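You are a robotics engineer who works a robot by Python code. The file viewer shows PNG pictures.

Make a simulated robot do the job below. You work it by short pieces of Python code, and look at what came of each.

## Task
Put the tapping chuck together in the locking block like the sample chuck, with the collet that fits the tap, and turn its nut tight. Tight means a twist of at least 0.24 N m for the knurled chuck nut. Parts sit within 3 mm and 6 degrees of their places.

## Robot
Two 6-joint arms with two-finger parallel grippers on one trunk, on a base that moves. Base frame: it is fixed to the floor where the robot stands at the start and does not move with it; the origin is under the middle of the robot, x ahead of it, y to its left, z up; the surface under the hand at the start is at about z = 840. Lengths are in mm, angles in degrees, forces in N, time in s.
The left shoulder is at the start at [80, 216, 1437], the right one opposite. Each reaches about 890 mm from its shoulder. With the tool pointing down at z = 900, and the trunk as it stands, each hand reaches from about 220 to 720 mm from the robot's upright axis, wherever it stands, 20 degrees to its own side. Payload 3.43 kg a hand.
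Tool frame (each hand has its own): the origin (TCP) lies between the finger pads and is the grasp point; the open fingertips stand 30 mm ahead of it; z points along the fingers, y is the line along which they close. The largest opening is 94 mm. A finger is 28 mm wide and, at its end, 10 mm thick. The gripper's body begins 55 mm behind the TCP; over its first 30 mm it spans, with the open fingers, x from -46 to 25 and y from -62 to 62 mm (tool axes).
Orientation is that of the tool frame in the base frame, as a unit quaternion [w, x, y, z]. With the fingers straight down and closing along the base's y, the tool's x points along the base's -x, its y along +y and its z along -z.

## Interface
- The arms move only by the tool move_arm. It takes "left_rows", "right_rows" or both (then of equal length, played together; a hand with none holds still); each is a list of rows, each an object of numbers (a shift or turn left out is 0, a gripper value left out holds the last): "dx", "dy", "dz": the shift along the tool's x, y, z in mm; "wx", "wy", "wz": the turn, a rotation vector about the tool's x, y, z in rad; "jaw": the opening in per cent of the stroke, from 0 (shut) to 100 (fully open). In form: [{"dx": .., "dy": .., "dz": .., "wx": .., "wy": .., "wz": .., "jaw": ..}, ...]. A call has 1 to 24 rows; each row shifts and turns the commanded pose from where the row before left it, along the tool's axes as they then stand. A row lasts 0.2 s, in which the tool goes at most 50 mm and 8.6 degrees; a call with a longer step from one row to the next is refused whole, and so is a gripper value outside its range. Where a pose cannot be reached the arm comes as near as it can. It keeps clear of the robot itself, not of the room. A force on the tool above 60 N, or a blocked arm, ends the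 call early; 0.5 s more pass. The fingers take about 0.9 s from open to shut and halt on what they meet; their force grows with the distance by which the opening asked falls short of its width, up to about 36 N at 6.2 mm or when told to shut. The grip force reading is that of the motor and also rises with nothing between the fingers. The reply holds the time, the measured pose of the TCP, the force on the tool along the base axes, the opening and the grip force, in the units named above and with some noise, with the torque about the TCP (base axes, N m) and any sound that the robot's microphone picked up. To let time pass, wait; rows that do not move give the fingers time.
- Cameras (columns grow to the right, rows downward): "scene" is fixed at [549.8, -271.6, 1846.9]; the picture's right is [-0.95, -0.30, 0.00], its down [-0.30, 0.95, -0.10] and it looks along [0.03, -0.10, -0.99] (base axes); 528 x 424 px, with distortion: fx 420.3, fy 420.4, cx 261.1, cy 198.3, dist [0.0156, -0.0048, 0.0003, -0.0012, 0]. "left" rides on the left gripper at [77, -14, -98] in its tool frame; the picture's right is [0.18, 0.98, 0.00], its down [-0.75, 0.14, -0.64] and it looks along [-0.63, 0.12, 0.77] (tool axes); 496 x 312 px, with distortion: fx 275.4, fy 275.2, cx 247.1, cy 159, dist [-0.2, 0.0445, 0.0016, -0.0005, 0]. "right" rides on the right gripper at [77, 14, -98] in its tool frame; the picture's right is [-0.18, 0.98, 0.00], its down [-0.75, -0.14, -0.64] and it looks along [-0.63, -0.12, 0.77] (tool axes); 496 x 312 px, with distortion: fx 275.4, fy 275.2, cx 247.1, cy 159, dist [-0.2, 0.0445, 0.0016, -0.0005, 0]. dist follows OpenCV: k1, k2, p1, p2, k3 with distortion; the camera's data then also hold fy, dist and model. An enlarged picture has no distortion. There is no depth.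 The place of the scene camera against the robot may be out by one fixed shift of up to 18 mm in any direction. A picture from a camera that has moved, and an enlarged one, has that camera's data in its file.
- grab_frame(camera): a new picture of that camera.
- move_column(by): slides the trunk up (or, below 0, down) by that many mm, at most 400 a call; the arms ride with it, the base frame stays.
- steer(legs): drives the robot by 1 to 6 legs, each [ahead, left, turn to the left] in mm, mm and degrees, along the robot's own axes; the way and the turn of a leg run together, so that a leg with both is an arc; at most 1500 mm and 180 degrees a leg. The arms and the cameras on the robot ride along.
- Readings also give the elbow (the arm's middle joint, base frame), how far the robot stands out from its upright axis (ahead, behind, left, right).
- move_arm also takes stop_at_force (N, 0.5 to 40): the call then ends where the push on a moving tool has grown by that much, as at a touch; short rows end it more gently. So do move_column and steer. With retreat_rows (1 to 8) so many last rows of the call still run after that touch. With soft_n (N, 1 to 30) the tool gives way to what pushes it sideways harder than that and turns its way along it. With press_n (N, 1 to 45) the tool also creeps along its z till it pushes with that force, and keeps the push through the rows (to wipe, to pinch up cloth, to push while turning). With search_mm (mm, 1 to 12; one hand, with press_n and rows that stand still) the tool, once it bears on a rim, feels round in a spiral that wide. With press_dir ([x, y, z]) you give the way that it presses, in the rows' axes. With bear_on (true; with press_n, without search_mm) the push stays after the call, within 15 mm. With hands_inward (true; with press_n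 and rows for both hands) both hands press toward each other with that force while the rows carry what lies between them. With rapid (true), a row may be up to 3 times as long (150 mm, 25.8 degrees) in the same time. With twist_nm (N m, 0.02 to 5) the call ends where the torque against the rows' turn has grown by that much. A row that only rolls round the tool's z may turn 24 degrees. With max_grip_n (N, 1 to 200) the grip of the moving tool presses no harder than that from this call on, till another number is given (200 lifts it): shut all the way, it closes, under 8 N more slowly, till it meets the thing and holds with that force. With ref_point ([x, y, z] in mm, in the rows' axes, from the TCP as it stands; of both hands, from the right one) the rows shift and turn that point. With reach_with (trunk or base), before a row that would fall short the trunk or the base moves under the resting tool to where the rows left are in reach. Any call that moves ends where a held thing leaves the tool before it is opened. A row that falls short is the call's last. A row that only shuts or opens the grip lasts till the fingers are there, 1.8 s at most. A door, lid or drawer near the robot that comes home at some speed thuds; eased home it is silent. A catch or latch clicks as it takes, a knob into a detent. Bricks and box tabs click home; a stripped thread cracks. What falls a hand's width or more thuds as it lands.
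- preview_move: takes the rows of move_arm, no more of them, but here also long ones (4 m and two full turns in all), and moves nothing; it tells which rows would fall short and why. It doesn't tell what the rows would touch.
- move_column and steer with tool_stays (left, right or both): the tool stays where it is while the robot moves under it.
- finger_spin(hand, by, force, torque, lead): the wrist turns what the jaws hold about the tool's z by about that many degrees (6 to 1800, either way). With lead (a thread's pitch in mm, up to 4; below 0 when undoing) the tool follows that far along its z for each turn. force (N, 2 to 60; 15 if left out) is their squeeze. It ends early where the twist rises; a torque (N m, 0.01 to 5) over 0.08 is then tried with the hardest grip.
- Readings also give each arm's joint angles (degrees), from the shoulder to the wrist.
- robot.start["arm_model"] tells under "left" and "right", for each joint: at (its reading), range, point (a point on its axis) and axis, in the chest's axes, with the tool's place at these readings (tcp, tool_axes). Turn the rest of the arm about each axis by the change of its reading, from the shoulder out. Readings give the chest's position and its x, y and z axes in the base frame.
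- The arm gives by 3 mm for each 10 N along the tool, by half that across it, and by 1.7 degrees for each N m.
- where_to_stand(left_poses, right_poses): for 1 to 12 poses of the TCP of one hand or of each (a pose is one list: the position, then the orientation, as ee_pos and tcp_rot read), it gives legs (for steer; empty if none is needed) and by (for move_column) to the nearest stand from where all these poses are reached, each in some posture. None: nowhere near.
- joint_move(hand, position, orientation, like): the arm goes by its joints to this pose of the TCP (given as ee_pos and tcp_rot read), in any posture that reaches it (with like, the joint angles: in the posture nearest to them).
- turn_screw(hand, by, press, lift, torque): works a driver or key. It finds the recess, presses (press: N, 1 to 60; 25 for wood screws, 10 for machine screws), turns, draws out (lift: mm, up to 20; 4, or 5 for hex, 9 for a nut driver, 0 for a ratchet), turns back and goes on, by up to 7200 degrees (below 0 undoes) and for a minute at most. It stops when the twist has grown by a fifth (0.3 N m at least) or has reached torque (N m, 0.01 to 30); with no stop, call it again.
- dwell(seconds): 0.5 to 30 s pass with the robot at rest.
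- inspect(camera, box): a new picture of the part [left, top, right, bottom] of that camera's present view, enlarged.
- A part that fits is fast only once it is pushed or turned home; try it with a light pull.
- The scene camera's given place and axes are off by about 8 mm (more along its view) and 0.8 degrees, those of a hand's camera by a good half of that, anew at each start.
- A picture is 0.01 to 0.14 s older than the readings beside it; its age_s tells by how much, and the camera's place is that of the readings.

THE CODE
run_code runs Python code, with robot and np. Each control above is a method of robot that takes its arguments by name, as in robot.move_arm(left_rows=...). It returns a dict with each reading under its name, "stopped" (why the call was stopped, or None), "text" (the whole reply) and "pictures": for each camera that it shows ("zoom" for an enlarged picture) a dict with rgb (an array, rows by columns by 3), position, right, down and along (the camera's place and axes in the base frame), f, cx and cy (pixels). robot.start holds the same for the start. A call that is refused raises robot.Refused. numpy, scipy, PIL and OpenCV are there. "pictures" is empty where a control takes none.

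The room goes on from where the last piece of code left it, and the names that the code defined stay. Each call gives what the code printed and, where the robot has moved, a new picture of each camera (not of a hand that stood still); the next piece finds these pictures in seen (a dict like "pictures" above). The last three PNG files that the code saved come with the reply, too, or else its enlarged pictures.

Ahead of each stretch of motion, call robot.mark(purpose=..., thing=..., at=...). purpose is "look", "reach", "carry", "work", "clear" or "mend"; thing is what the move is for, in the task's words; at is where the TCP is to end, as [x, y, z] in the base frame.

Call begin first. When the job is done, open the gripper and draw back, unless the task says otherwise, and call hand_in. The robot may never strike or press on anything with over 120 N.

Request:
begin()

```text
The code runs in /workdir/runs/start0.
time_s: 0.0
left_ee_pos: [623.7, -22.4, 1113.1]
left_tcp_rot: [0.0, -0.001, 1.0, 0.0]
left_ft_force: [-0.5, -0.7, -0.5]
left_wrist_torque: [0.01, 0.01, 0.02]
left_opening: 93.8
left_gripper_force: 0.0
left_joint angles: [-23.5, 47.0, 0.0, 68.1, 0.0, -115.2, 23.6]
left_elbow: [344.1, 98.8, 1216.6]
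right_ee_pos: [465.8, -436.9, 997.8]
right_tcp_rot: [0.002, 0.0, 1.0, -0.001]
right_ft_force: [-0.2, -0.6, 0.5]
right_wrist_torque: [0.03, 0.01, 0.0]
right_opening: 94.2
right_gripper_force: 0.0
right_joint angles: [30.1, 16.9, 0.0, 98.5, 0.0, -115.2, -30.1]
right_elbow: [202.6, -282.4, 1100.4]
trunk travel left (down, up): [-769.0, 71.0]
robot x, y, heading: [0.7, -1.3, -0.2]
stands out: [676.0, 332.0, 307.0, 500.0]
chest position: [0.6, -0.6, 1437.3]
chest axes: [[1.0, 0.0, -0.0003], [0.0, 1.0, 0.0001], [0.0003, -0.0001, 1.0]]
at 0 s; pictures: scene, right, left
```

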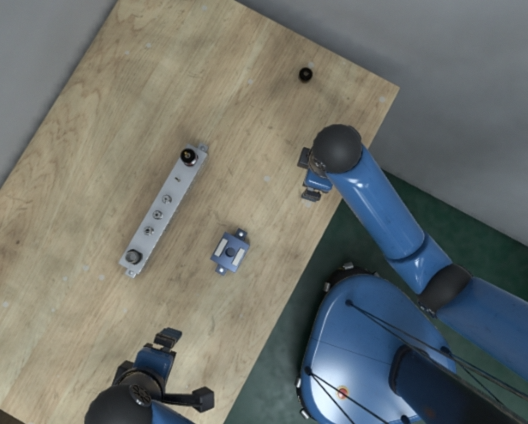

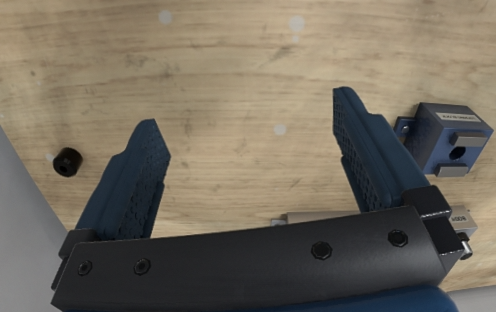

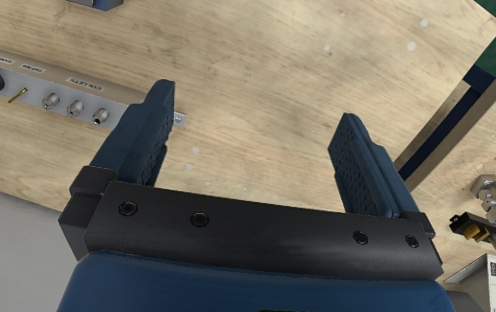

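```python
from PIL import Image
import cv2, json
print(robot.start.keys())
for k,p in robot.start['pictures'].items():
    print(k,{a:(b if a!='rgb' else b.shape) for a,b in p.items()})
print(robot.start['arm_model'])
def insp(cam,box,name=None):
    r=robot.inspect(camera=cam,box=box)
    p=r['pictures']['zoom']
    if name: Image.fromarray(p['rgb']).save(name)
    return p
z1=insp('scene',[105,130,265,290],'z1.png')
print({a:(b if a!='rgb' else b.shape) for a,b in z1.items()})
z2=insp('left',[0,40,130,140],'z2.png')
z3=insp('right',[385,90,496,200],'z3.png')
```

```text
dict_keys(['stopped', 'text', 'time_s', 'left_ee_pos', 'left_tcp_rot', 'left_ft_force', 'left_wrist_torque', 'left_opening', 'left_gripper_force', 'left_joint angles', 'left_elbow', 'right_ee_pos', 'right_tcp_rot', 'right_ft_force', 'right_wrist_torque', 'right_opening', 'right_gripper_force', 'right_joint angles', 'right_elbow', 'trunk travel left (down, up)', 'robot x, y, heading', 'stands out', 'chest position', 'chest axes', 'pictures', 'arm_model'])
scene {'position': array([ 549.8, -271.6, 1846.9]), 'right': array([-0.9525, -0.3044,  0.    ]), 'down': array([-0.3028,  0.9475, -0.1024]), 'along': array([ 0.0312, -0.0976, -0.9947]), 'f': 420.3, 'cx': 261.1, 'cy': 198.3, 'fy': 420.4, 'dist': array([ 0.0156, -0.0048,  0.0003, -0.0012,  0.    ]), 'model': 'radial', 'age_s': 0.085, 'rgb': (424, 528, 3)}
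right {'position': array([ 388.3, -423.5, 1097. ]), 'right': array([1.838e-01, 9.830e-01, 1.000e-04]), 'down': array([ 0.7507, -0.1404,  0.6456]), 'along': array([ 0.6347, -0.1185, -0.7636]), 'f': 275.4, 'cx': 247.1, 'cy': 159.0, 'fy': 275.2, 'dist': array([-0.2   ,  0.0445,  0.0016, -0.0005,  0.    ]), 'model': 'radial', 'age_s': 0.055, 'rgb': (312, 496, 3)}
left {'position': array([ 546.9,  -35.7, 1213.3]), 'right': array([-1.838e-01,  9.830e-01, -9.000e-04]), 'down': array([0.7538, 0.1416, 0.6418]), 'along': array([ 0.6309,  0.1173, -0.7669]), 'f': 275.4, 'cx': 247.1, 'cy': 159.0, 'fy': 275.2, 'dist': array([-0.2   ,  0.0445,  0.0016, -0.0005,  0.    ]), 'model': 'radial', 'age_s': 0.027, 'rgb': (312, 496, 3)}
{'left': {'at': [-23.55, 47.05, 0.0, 68.13, 0.0, -115.17, 23.57], 'range': [[-107.0, 107.0], [-66.0, 124.0], [0.0, 0.0], [2.0, 147.0], [-164.0, 164.0], [-115.0, 115.0], [-172.0, 172.0]], 'point': [[79.6, 215.8, 102.1], [79.6, 215.8, 0.2], [152.6, 184.0, -73.9], [346.0, 99.7, -219.6], [444.7, 56.7, -209.8], [623.8, -21.4, -117.9], [623.9, -21.4, -187.9]], 'axis': [[-0.0003, 0.0001, 1.0], [-0.3995, -0.9167, 0.0], [0.0, 0.0, 0.0], [-0.3995, -0.9167, 0.0], [-0.8295, 0.3615, -0.4256], [-0.3995, -0.9167, 0.0], [-0.0003, 0.0002, 1.0]], 'slides': [False, False, False, False, False, False, False], 'tcp': [623.9, -21.4, -322.9], 'tool_axes': [[-1.0, -0.0003, -0.0003], [-0.0003, 1.0, -0.0002], [0.0003, -0.0002, -1.0]]}, 'right': {'at': [30.07, 16.87, 0.0, 98.51, 0.0, -115.17, -30.07], 'range': [[-107.0, 107.0], [-66.0, 124.0], [0.0, 0.0], [2.0, 147.0], [-164.0, 164.0], [-115.0, 115.0], [-172.0, 172.0]], 'point': [[79.6, -215.5, 102.1], [79.6, -215.5, 0.3], [106.9, -231.3, -103.8], [201.4, -286.0, -335.8], [294.5, -339.9, -325.7], [463.4, -437.7, -233.1], [463.6, -437.8, -303.1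]], 'axis': [[0.0003, -0.0001, -1.0], [-0.5011, -0.8654, 0.0], [0.0, 0.0, 0.0], [-0.5011, -0.8654, 0.0], [0.7818, -0.4527, 0.4289], [-0.5011, -0.8654, 0.0], [0.0035, -0.002, -1.0]], 'slides': [False, False, False, False, False, False, False], 'tcp': [464.1, -438.1, -438.1], 'tool_axes': [[-1.0, 0.0001, -0.0035], [0.0001, 1.0, -0.002], [0.0035, -0.002, -1.0]]}}
{'position': array([ 549.8, -271.6, 1846.9]), 'right': array([-0.9525, -0.3044,  0.    ]), 'down': array([-0.3028,  0.9475, -0.1024]), 'along': array([ 0.0312, -0.0976, -0.9947]), 'f': 1117.5, 'cx': 465.4, 'cy': 181.5, 'age_s': 0.085, 'rgb': (425, 528, 3)}
at 0 s; pictures: z1.png, z2.png, z3.png
```

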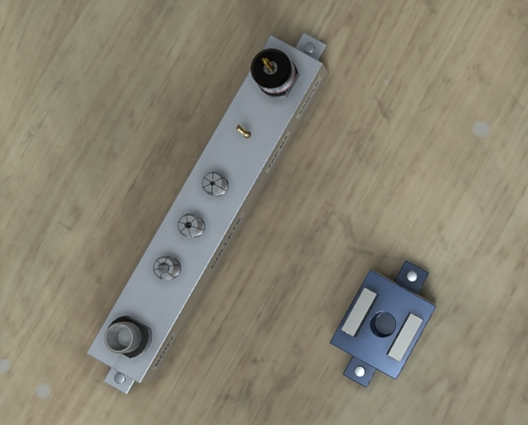

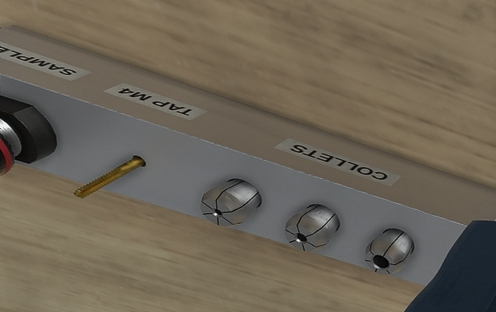

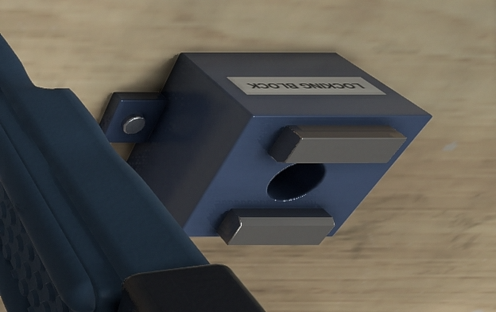

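```python
def big(p,name,s=2):
    im=Image.fromarray(p['rgb']); im=im.resize((im.width*s,im.height*s),Image.LANCZOS); im.save(name)
za=insp('scene',[160,135,220,195]); big(za,'z1.png')
zb=insp('scene',[130,185,190,245]); big(zb,'z2.png')
zc=insp('scene',[105,225,165,285]); big(zc,'z3.png')
```

```text
at 0 s; pictures: z1.png, z2.png, z3.png
```

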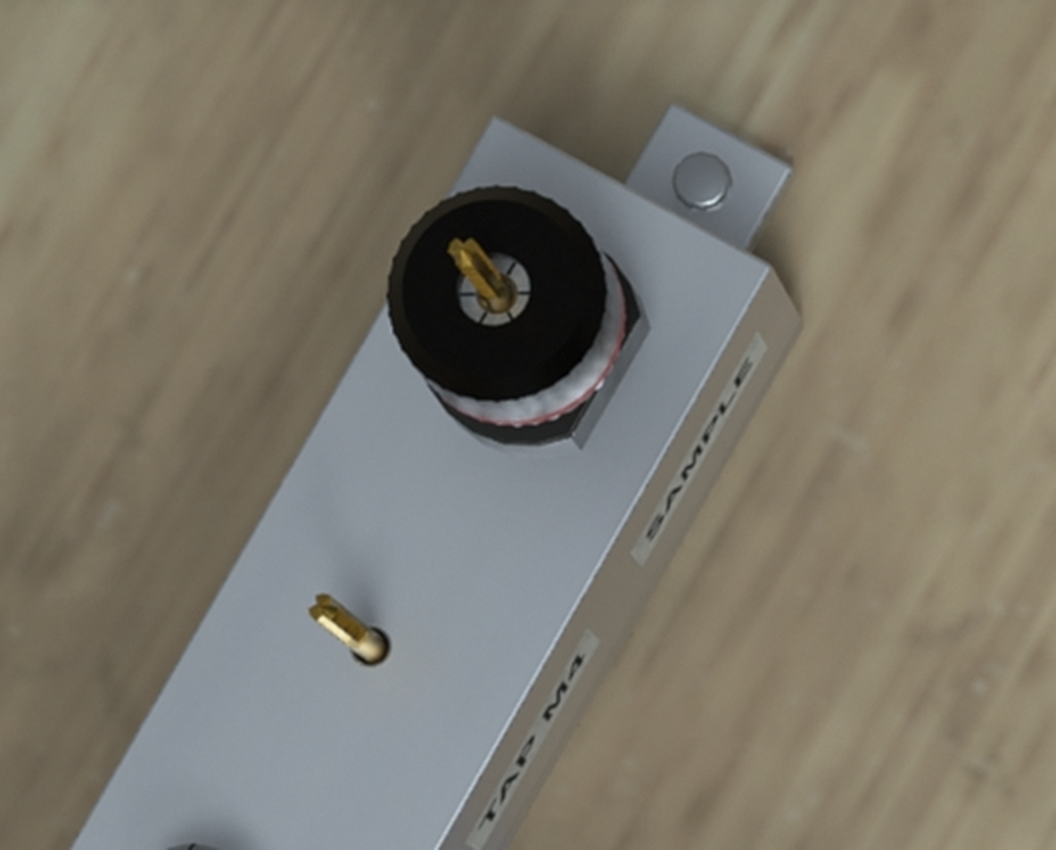

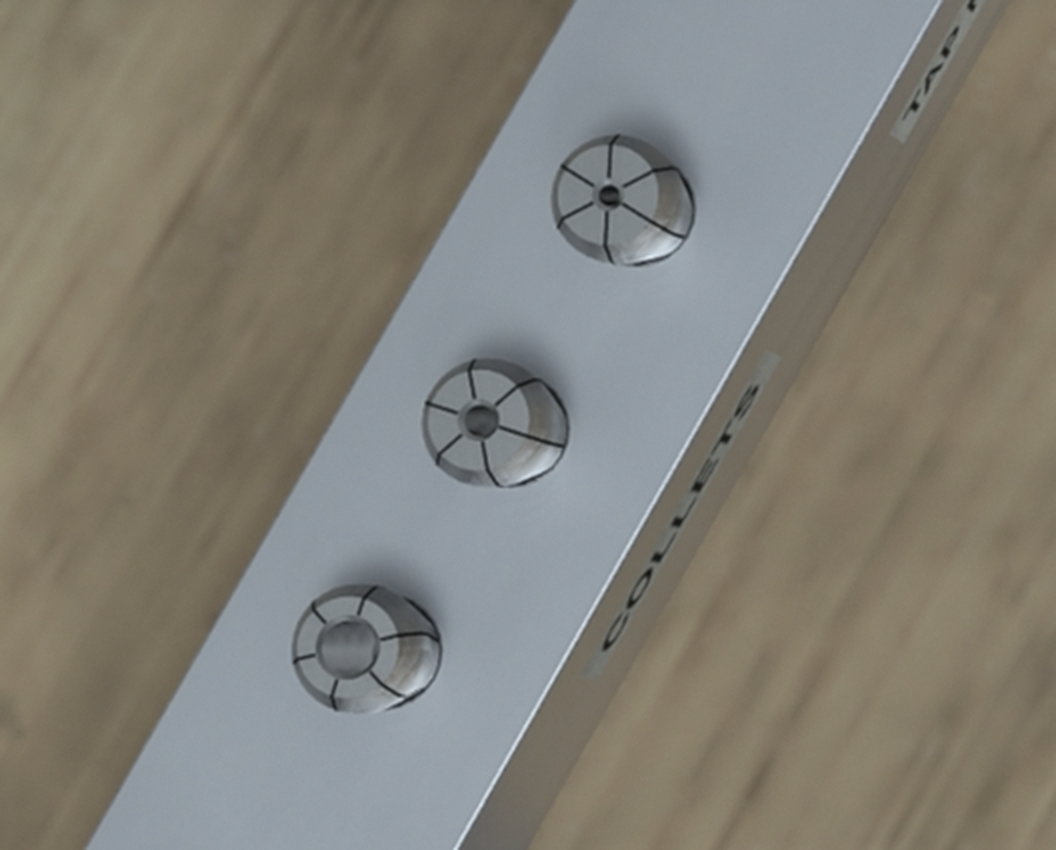

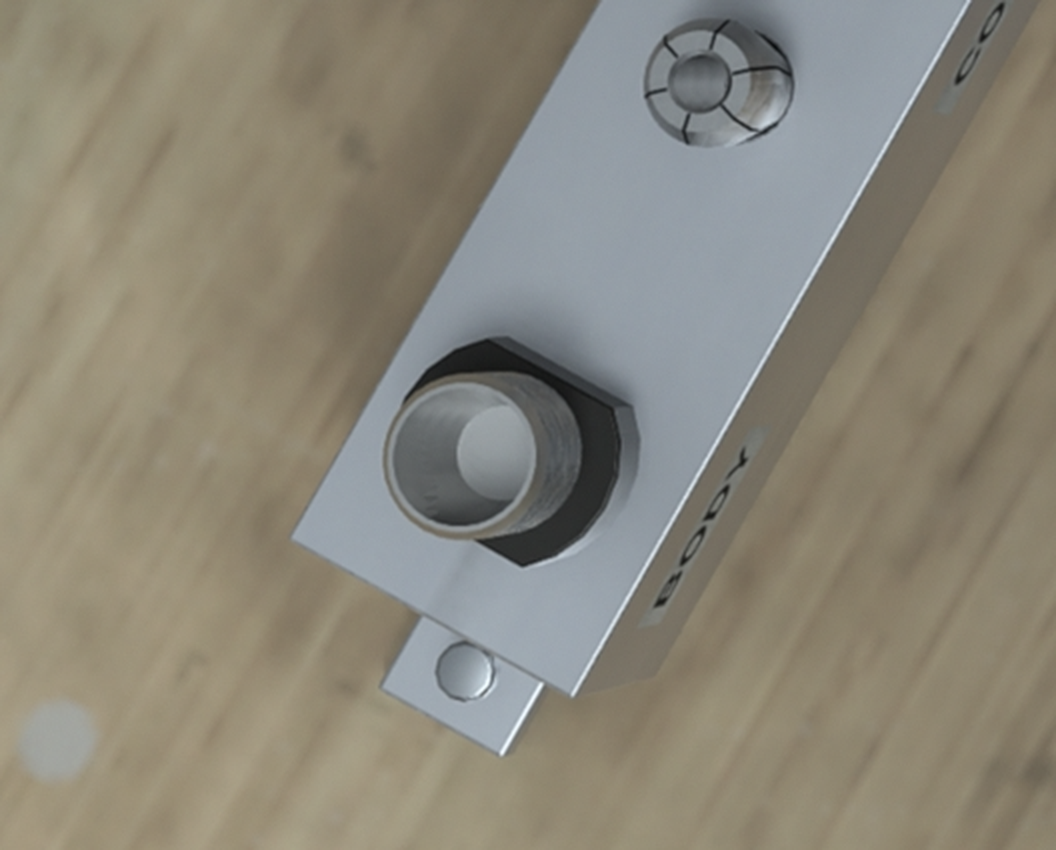

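```python
zd=insp('scene',[200,222,260,282]); big(zd,'z1.png')
ze=insp('scene',[276,45,336,105]); big(ze,'z2.png')
zf=insp('right',[30,135,110,190]); big(zf,'z3.png')
```

```text
at 0 s; pictures: z1.png, z2.png, z3.png
```

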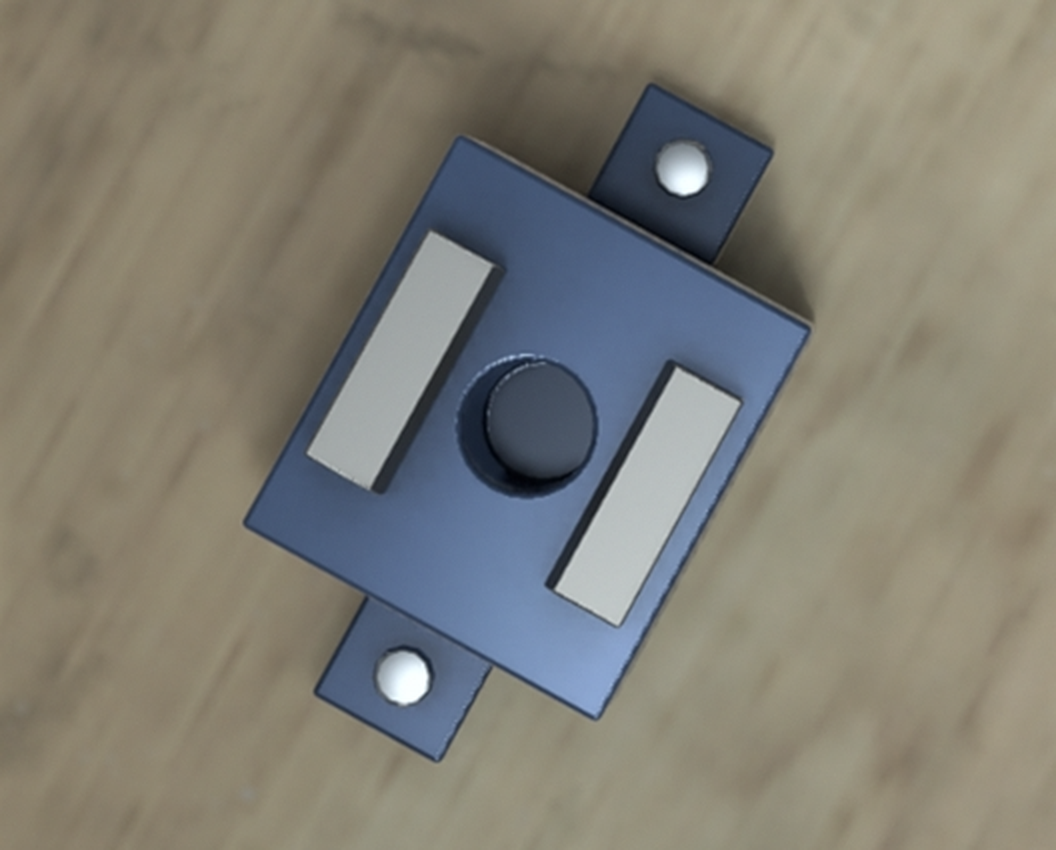

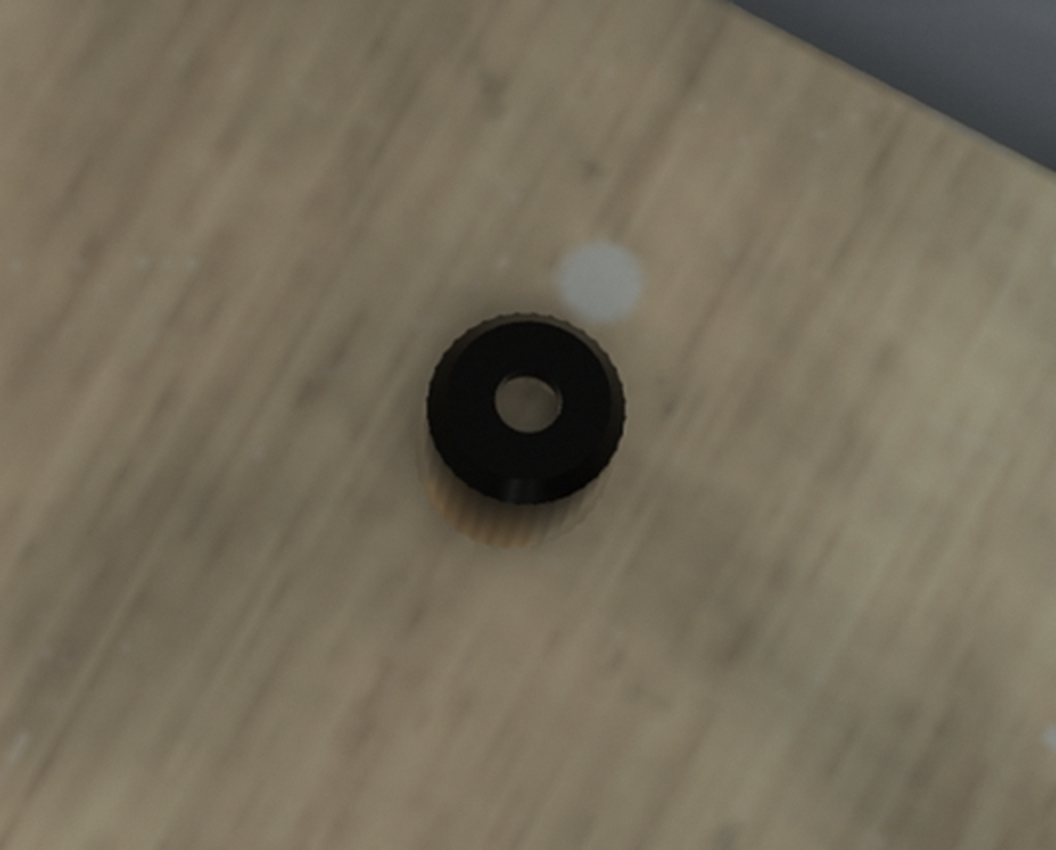

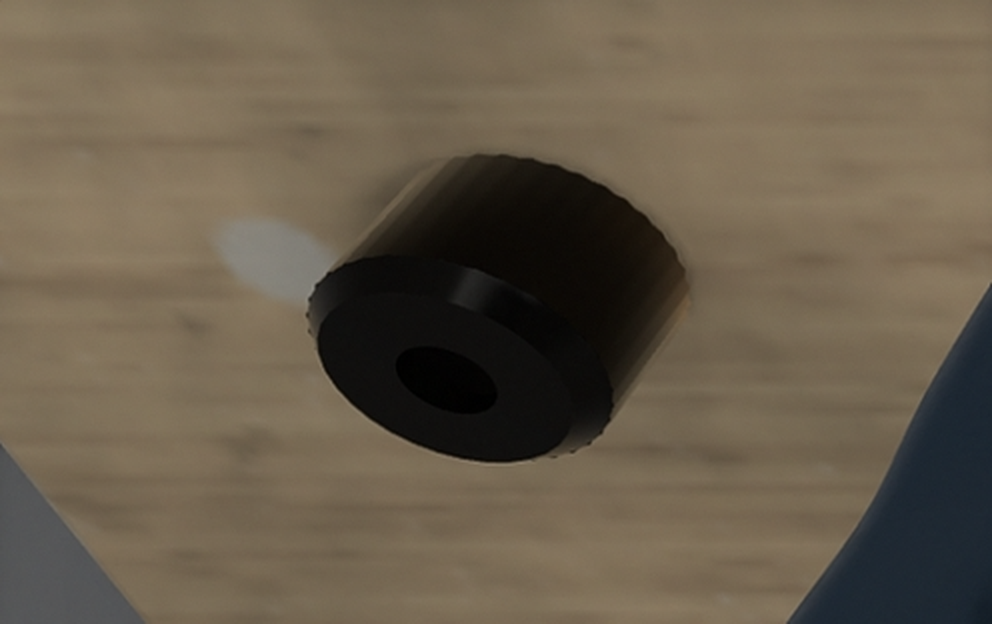

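```python
from scipy.spatial.transform import Rotation as Rot
def ray(p,u,v):
    if 'dist' in p and p.get('dist') is not None:
        K=np.array([[p['f'],0,p['cx']],[0,p.get('fy',p['f']),p['cy']],[0,0,1]])
        xy=cv2.undistortPointsIter(np.array([[[u,v]]],float),K,np.array(p['dist'],float),None,None,(cv2.TERM_CRITERIA_COUNT|cv2.TERM_CRITERIA_EPS,100,1e-9))[0,0]
    else:
        xy=[(u-p['cx'])/p['f'],(v-p['cy'])/p['f']]
    d=np.array(p['right'])*xy[0]+np.array(p['down'])*xy[1]+np.array(p['along'])
    return np.array(p['position'],float),d/np.linalg.norm(d)
def atz(p,u,v,z):
    o,d=ray(p,u,v); return o+d*(z-o[2])/d[2]
def tri(rs):
    A=np.zeros((3,3));b=np.zeros(3)
    for o,d in rs:
        M=np.eye(3)-np.outer(d,d);A+=M;b+=M@o
    x=np.linalg.solve(A,b)
    return x,[round(float(np.linalg.norm(np.cross(x-o,d))),2) for o,d in rs]
def proj(p,X):
    X=np.atleast_2d(X)-np.array(p['position'])
    x=X@np.array(p['right']);y=X@np.array(p['down']);z=X@np.array(p['along'])
    x=x/z;y=y/z
    if 'dist' in p and p.get('dist') is not None:
        k1,k2,p1,p2,k3=p['dist'];r2=x*x+y*y;f=1+k1*r2+k2*r2**2+k3*r2**3
        x,y=x*f+2*p1*x*y+p2*(r2+2*x*x),y*f+p1*(r2+2*y*y)+2*p2*x*y
    return np.c_[p['f']*x+p['cx'],p.get('fy',p['f'])*y+p['cy']]
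def h(u,v): return ((u+.5)/2-.5,(v+.5)/2-.5)
np.set_printoptions(precision=2,suppress=True)
# block top corners: scene zd(x2) and right z3
for n,a,b in [('front-right',(809,328),(252,116)),('front-left',(598,718),(432,116)),('hole',(527,426),(296,181)),('back-right',(461,137),(182,236)),('bolt',(683,168),(134,125)),('jaw fr',(741,400),(300,138))]:
    print(n,tri([ray(zd,*h(*a)),ray(z3,*b)]))
print('nut top',tri([ray(ze,*h(528,403)),ray(zf,*h(446,380))]))
print('spot',tri([ray(ze,*h(600,282)),ray(zf,*h(275,260))]))
for n,a,b in [('c1',(609,196),(217,213)),('c2',(479,420),(301,238)),('c3',(347,647),(380,262))]:
    print(n,tri([ray(zb,*h(*a)),ray(z2,*b)]))
print('tap base',tri([ray(za,*h(370,646)),ray(z2,138,161)]))
print('tap top',tri([ray(za,*h(322,605)),ray(z2,78,193)]))
zg=insp('scene',[0,0,528,424]); big(zg,'z1.png')
zh=insp('left',[0,45,60,110]); big(zh,'z2.png')
zi=insp('left',[400,150,496,312]); big(zi,'z3.png')
```

```text
front-right (array([ 567.39, -251.75,  881.55]), [6.36, 6.36])
front-left (array([ 579.6 , -182.93,  883.52]), [6.82, 6.82])
hole (array([ 605.76, -223.07,  882.71]), [6.33, 6.33])
back-right (array([ 631.07, -263.41,  882.83]), [6.08, 6.08])
bolt (array([ 597.83, -270.17,  836.79]), [5.69, 5.69])
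jaw fr (array([ 573.91, -237.87,  891.45]), [6.35, 6.35])
nut top (array([ 566.13, -699.69,  852.59]), [5.27, 5.27])
spot (array([ 560.15, -735.51,  828.36]), [6.11, 6.11])
c1 (array([ 782.  , -302.3 ,  878.97]), [8.48, 8.48])
c2 (array([ 791.5 , -261.53,  876.29]), [8.04, 8.04])
c3 (array([ 801.1 , -220.3 ,  873.96]), [7.59, 7.59])
tap base (array([ 771.06, -353.28,  857.  ]), [9.3, 9.3])
tap top (array([ 770.96, -354.1 ,  898.24]), [9.36, 9.36])
at 0 s; pictures: z1.png, z2.png, z3.png
```

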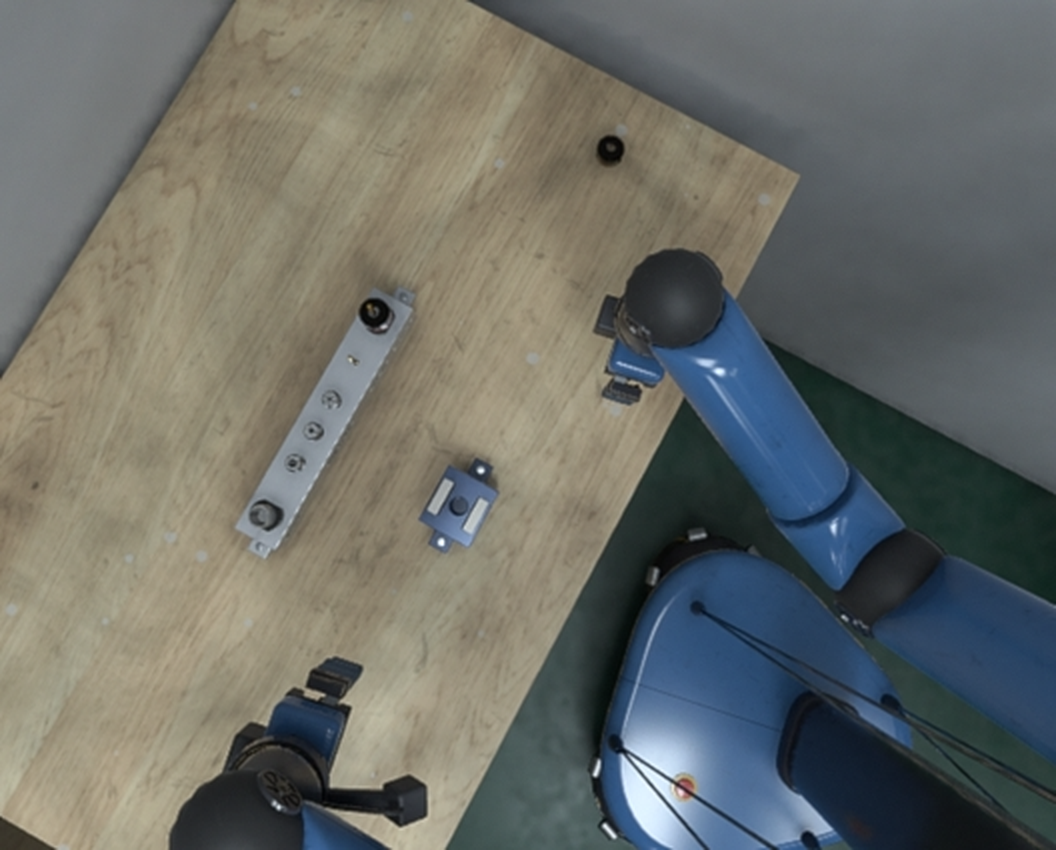

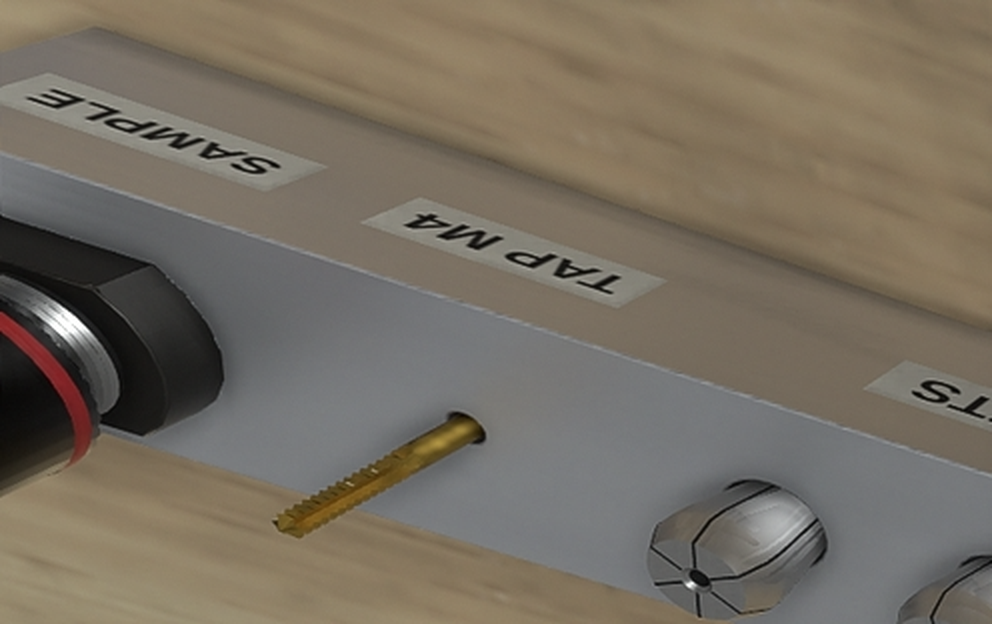

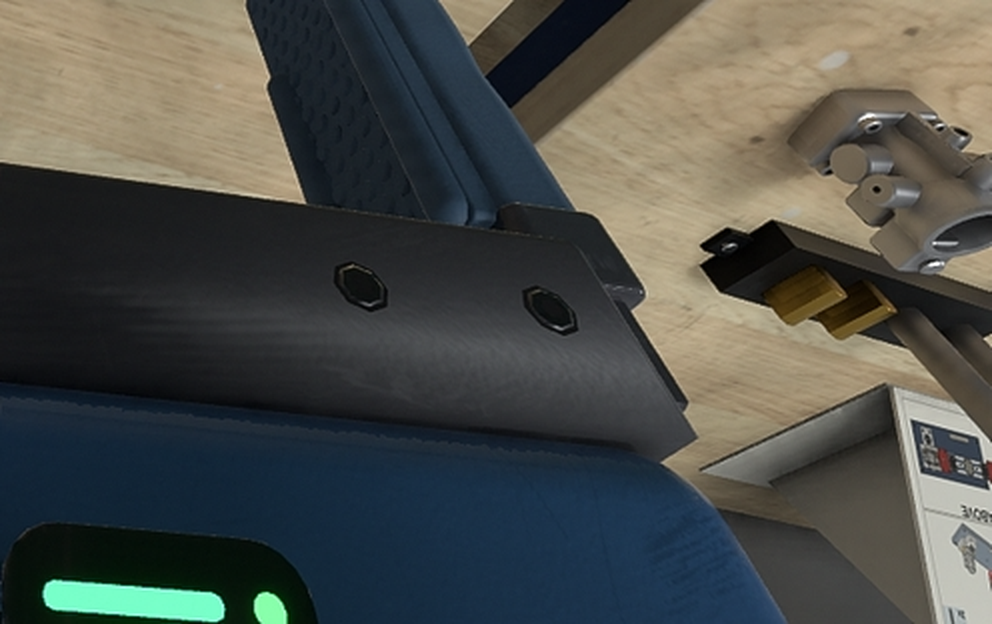

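```python
for uv in [(799,176),(445,850),(470,0),(235,0),(0,378)]:
    print('table',atz(zg,*h(*uv),835))
for uv in [(690,532),(650,575),(593,768),(602,830),(755,552)]:
    print('base wheels',atz(zg,*h(*uv),80))
for uv in [(700,550),(665,580),(625,680),(602,770),(625,840),(790,560),(860,620)]:
    print('base shell',atz(zg,*h(*uv),200))
def quat(yaw):
    R=Rot.from_euler('z',yaw,degrees=True)*Rot.from_matrix(np.diag([-1.,1,-1]))
    q=R.as_quat(); return [q[3],q[0],q[1],q[2]]
P=[[815,-150,915]+quat(35),[605,-223,935]+quat(-55),[605,-223,1015]+quat(-55),[791,-261,903]+quat(-55),[771,-353,910]+quat(-55),[566,-700,872]+quat(-55)]
print(robot.where_to_stand(right_poses=P)['text'])
f1=insp('right',[70,105,190,250]); big(f1,'z1.png')
f2=insp('right',[320,75,450,220]); big(f2,'z2.png')
f3=insp('left',[380,0,496,200]); big(f3,'z3.png')
```

```text
table [ 338.47 -738.8   835.  ]
table [506.76 149.05 835.  ]
table [ 797.53 -833.59  835.  ]
table [1080.68 -743.1   835.  ]
table [1188.15 -202.87  835.  ]
base wheels [ 188.32 -286.41   80.  ]
base wheels [ 241.77 -177.46   80.  ]
base wheels [240.36 223.08  80.  ]
base wheels [187.97 331.35  80.  ]
base wheels [  48.96 -288.1    80.  ]
base shell [ 184.79 -258.43  200.  ]
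base shell [ 232.58 -183.58  200.  ]
base shell [251.12  17.89 200.  ]
base shell [244.24 187.79 200.  ]
base shell [166.58 294.35 200.  ]
base shell [  14.72 -292.87  200.  ]
base shell [-143.3  -224.93  200.  ]
legs: None
by: None
at 0 s; pictures: scene, z1.png, z2.png, z3.png
```

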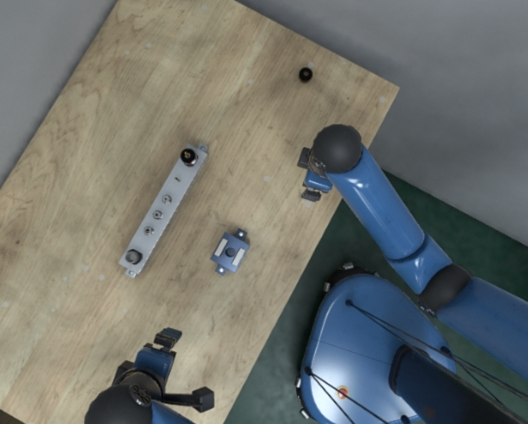

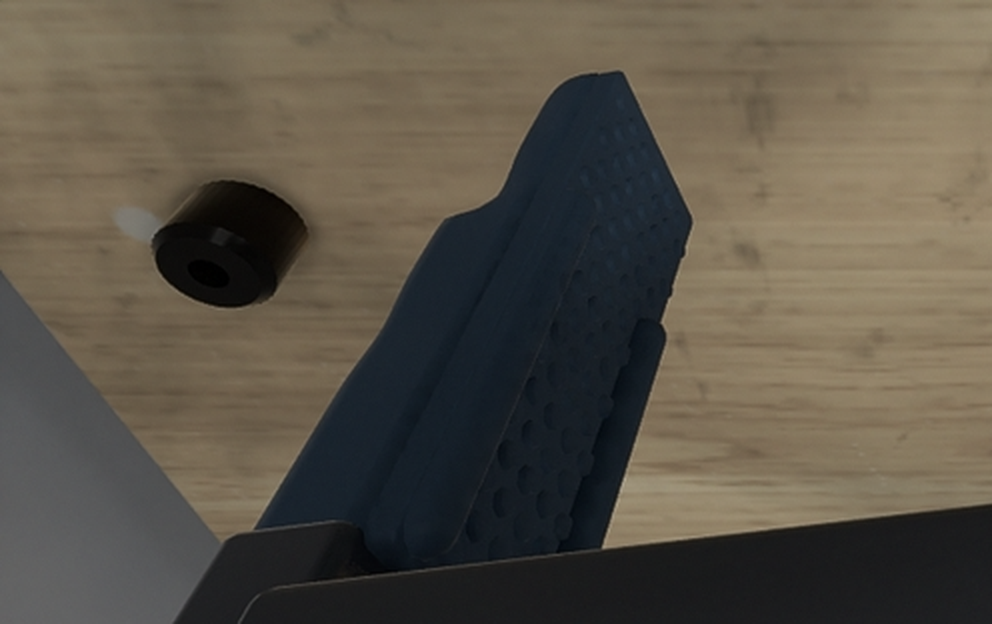

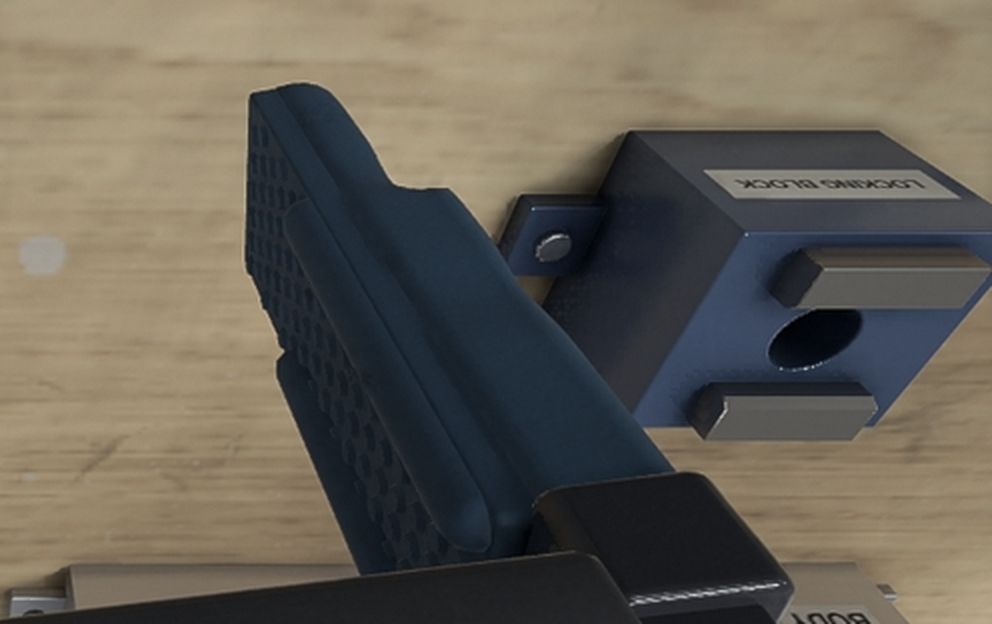

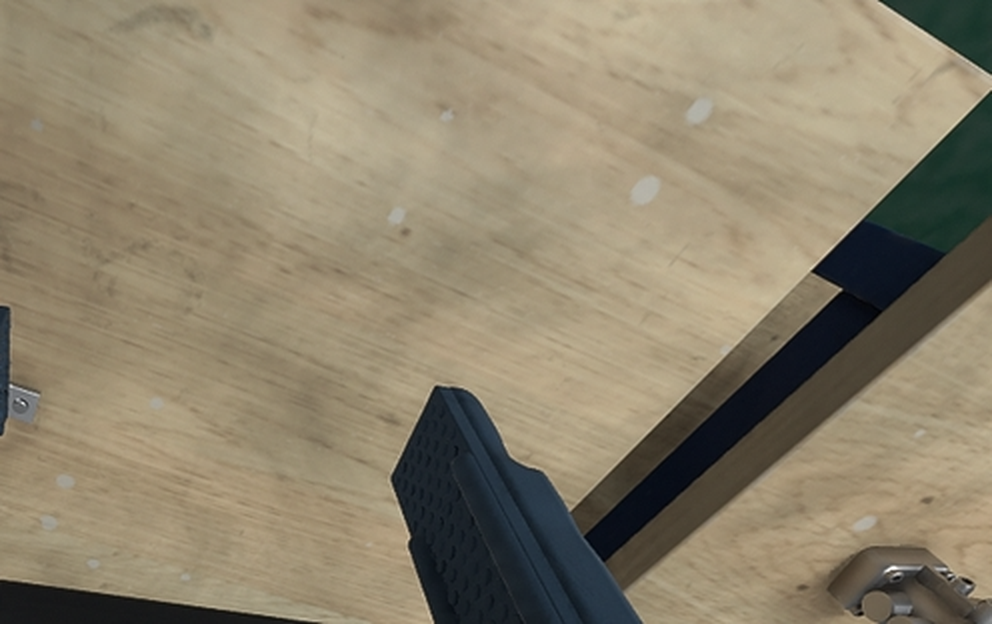

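```python
nn=np.array([0.9825,-0.186,0]);tt=np.array([0.186,0.9825,0])
for uv in [(745,340),(1056,495)]:
    X=atz(zg,*h(*uv),0);print('wall',X,X@nn,X@tt)
for uv in [(991,77),(880,0)]:
    X=atz(f3,*h(*uv),838);print('edge L',X,X@nn,X@tt)
def pose(r,hand='right'):
    q=r[hand+'_tcp_rot']; return np.array(r[hand+'_ee_pos'],float),Rot.from_quat([q[1],q[2],q[3],q[0]])
rs=[robot.grab_frame(camera='right') for i in range(8)]
print(rs[0].keys()); print(rs[0]['text'])
for r in rs:
    p=r['pictures']['right']
    print(r.get('right_ee_pos'),r.get('right_tcp_rot'),p['position'].tolist(),p['right'].tolist(),p['along'].tolist())
p0,R0=pose(robot.start)
for p,uv,y in [(f1,(623,72),-47),(f1,(692,221),-47),(f2,(250,94),47),(f2,(246,268),47)]:
    o,d=ray(p,*h(*uv));o=R0.inv().apply(o-p0);d=R0.inv().apply(d)
    print(o,o+d*(y-o[1])/d[1],o+d*(30-o[2])/d[2])
```

```text
wall [ 175.77 -726.99    0.  ] 307.9166433818087 -681.5755043519046
wall [-562.33 -605.17    0.  ] -439.9301882014547 -699.1720152155032
edge L [525.97 346.73 838.  ] 452.2719853845399 438.49724793947433
edge L [510.36 270.55 838.  ] 451.1045759444589 360.73693496147547
dict_keys(['stopped', 'text', 'taken', 'pictures'])
taken
None None [388.3, -423.5, 1097.0] [0.1838, 0.983, 0.0001] [0.6347, -0.1185, -0.7636]
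None None [388.3, -423.5, 1097.0] [0.1838, 0.983, 0.0001] [0.6347, -0.1185, -0.7636]
None None [388.3, -423.5, 1097.0] [0.1838, 0.983, 0.0001] [0.6347, -0.1185, -0.7636]
None None [388.3, -423.5, 1097.0] [0.1838, 0.983, 0.0001] [0.6347, -0.1185, -0.7636]
None None [388.3, -423.5, 1097.0] [0.1838, 0.983, 0.0001] [0.6347, -0.1185, -0.7636]
None None [388.3, -423.5, 1097.0] [0.1838, 0.983, 0.0001] [0.6347, -0.1185, -0.7636]
None None [388.3, -423.5, 1097.0] [0.1838, 0.983, 0.0001] [0.6347, -0.1185, -0.7636]
None None [388.3, -423.5, 1097.0] [0.1838, 0.983, 0.0001] [0.6347, -0.1185, -0.7636]
[ 77.1   13.2  -99.54] [ 14.35 -47.    19.73] [  8.94 -52.18  30.  ]
[ 77.1   13.2  -99.54] [-10.87 -47.    19.26] [-18.82 -52.44  30.  ]
[ 77.1   13.2  -99.54] [ 7.38 47.   33.41] [ 9.17 46.13 30.  ]
[ 77.1   13.2  -99.54] [-22.43  47.    33.51] [-19.8   46.11  30.  ]
at 0 s; pictures: none, as the robot has not moved
```

```python
import pickle,time
V={}
def mosaic(cam,nx=3,ny=3,W=496,H=312,ymax=None):
    out=[]
    for j in range(ny):
        for i in range(nx):
            if ymax and j*H/ny>=ymax: continue
            out.append(insp(cam,[int(i*W/nx),int(j*H/ny),int((i+1)*W/nx),int((j+1)*H/ny)]))
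    return out
t=time.time()
V['scene0']=mosaic('scene',4,4,424,424)
V['r0']=mosaic('right',3,3)
V['l0']=mosaic('left',3,3,ymax=200)
print(time.time()-t)
S0=dict(za=za,zb=zb,zc=zc,zd=zd,ze=ze,zf=zf,zh=zh,z2=z2,z3=z3,f1=f1,f2=f2)
robot.mark(purpose='reach',thing='chuck body',at=[686,-326,998])
r=robot.steer(legs=[[85,-92,20]])
print(r['text'])
for n in ['z1.png','z2.png','z3.png']: pass
Image.fromarray(robot.grab_frame(camera='right')['pictures']['right']['rgb']).save('z1.png')
```

```text
13.844973087310791
time_s: 2.0
left_ee_pos: [693.9, 122.4, 1112.5]
left_tcp_rot: [-0.001, -0.177, 0.984, -0.001]
left_ft_force: [0.1, -0.4, -0.1]
left_wrist_torque: [-0.02, 0.02, -0.01]
left_opening: 93.8
left_gripper_force: 0.1
left_joint angles: [-23.5, 47.1, 0.0, 68.1, 0.0, -115.2, 23.5]
left_elbow: [391.0, 139.8, 1215.3]
right_ee_pos: [689.2, -323.5, 997.5]
right_tcp_rot: [0.0, -0.178, 0.984, 0.0]
right_ft_force: [-0.2, -0.4, -0.1]
right_wrist_torque: [0.0, -0.02, 0.0]
right_opening: 94.2
right_gripper_force: 0.1
right_joint angles: [30.1, 16.9, 0.0, 98.4, 0.0, -115.1, -30.1]
right_elbow: [387.5, -273.5, 1102.4]
trunk travel left (down, up): [-768.0, 72.0]
robot x, y, heading: [100.1, -79.0, 20.0]
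stands out: [678.0, 400.0, 369.0, 501.0]
chest position: [101.0, -75.2, 1437.5]
chest axes: [[0.9374, 0.3483, -0.0015], [-0.3483, 0.9374, 0.0006], [0.0016, -0.0001, 1.0]]
at 2 s; pictures: scene, right, left, z1.png
```

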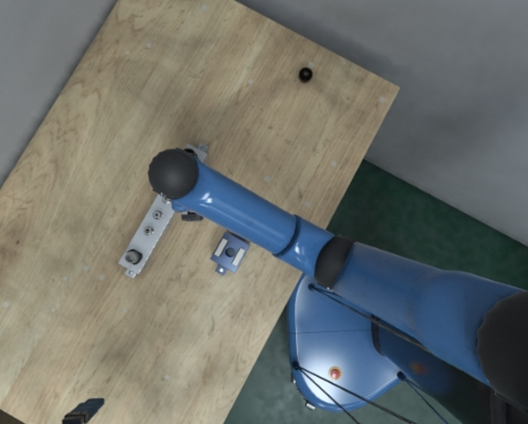

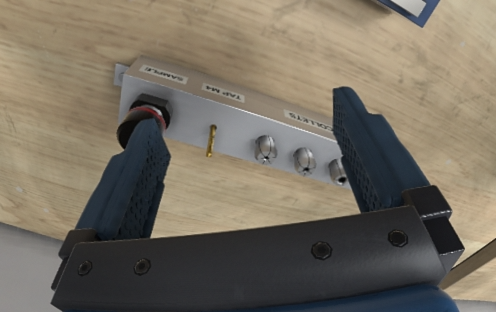

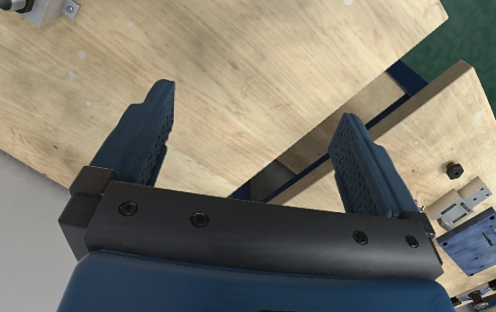

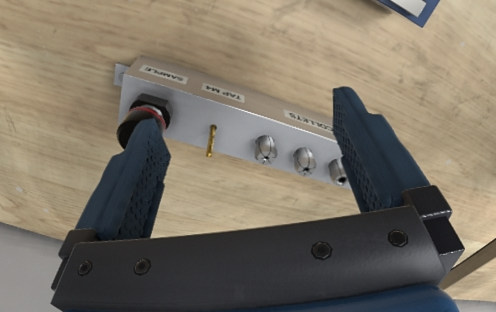

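```python
last=r
V['r1']=mosaic('right',3,3)
V['l1']=mosaic('left',3,3,ymax=200)
a1=insp('right',[190,110,290,175]); big(a1,'z1.png')
a2=insp('right',[255,128,355,192]); big(a2,'z2.png')
a3=insp('right',[100,55,220,160]); big(a3,'z3.png')
for k in ['right','left']:
    p=seen[k];pp,RR=pose(r,k)
    print(p['position'],RR.inv().apply(p['position']-pp),[RR.inv().apply(p[a]).round(4).tolist() for a in ['right','down','along']])
```

```text
[ 611.5 -339.  1095.3] [ 78.21  12.7  -97.8 ] [[-0.1877, 0.9822, 0.0015], [-0.7523, -0.1426, -0.6432], [-0.6315, -0.1219, 0.7657]]
[ 626.6   80.9 1212.3] [ 77.77 -15.61 -99.59] [[0.1831, 0.983, -0.0017], [-0.7541, 0.1393, -0.642], [-0.6308, 0.1189, 0.7667]]
at 2 s; pictures: z1.png, z2.png, z3.png
```

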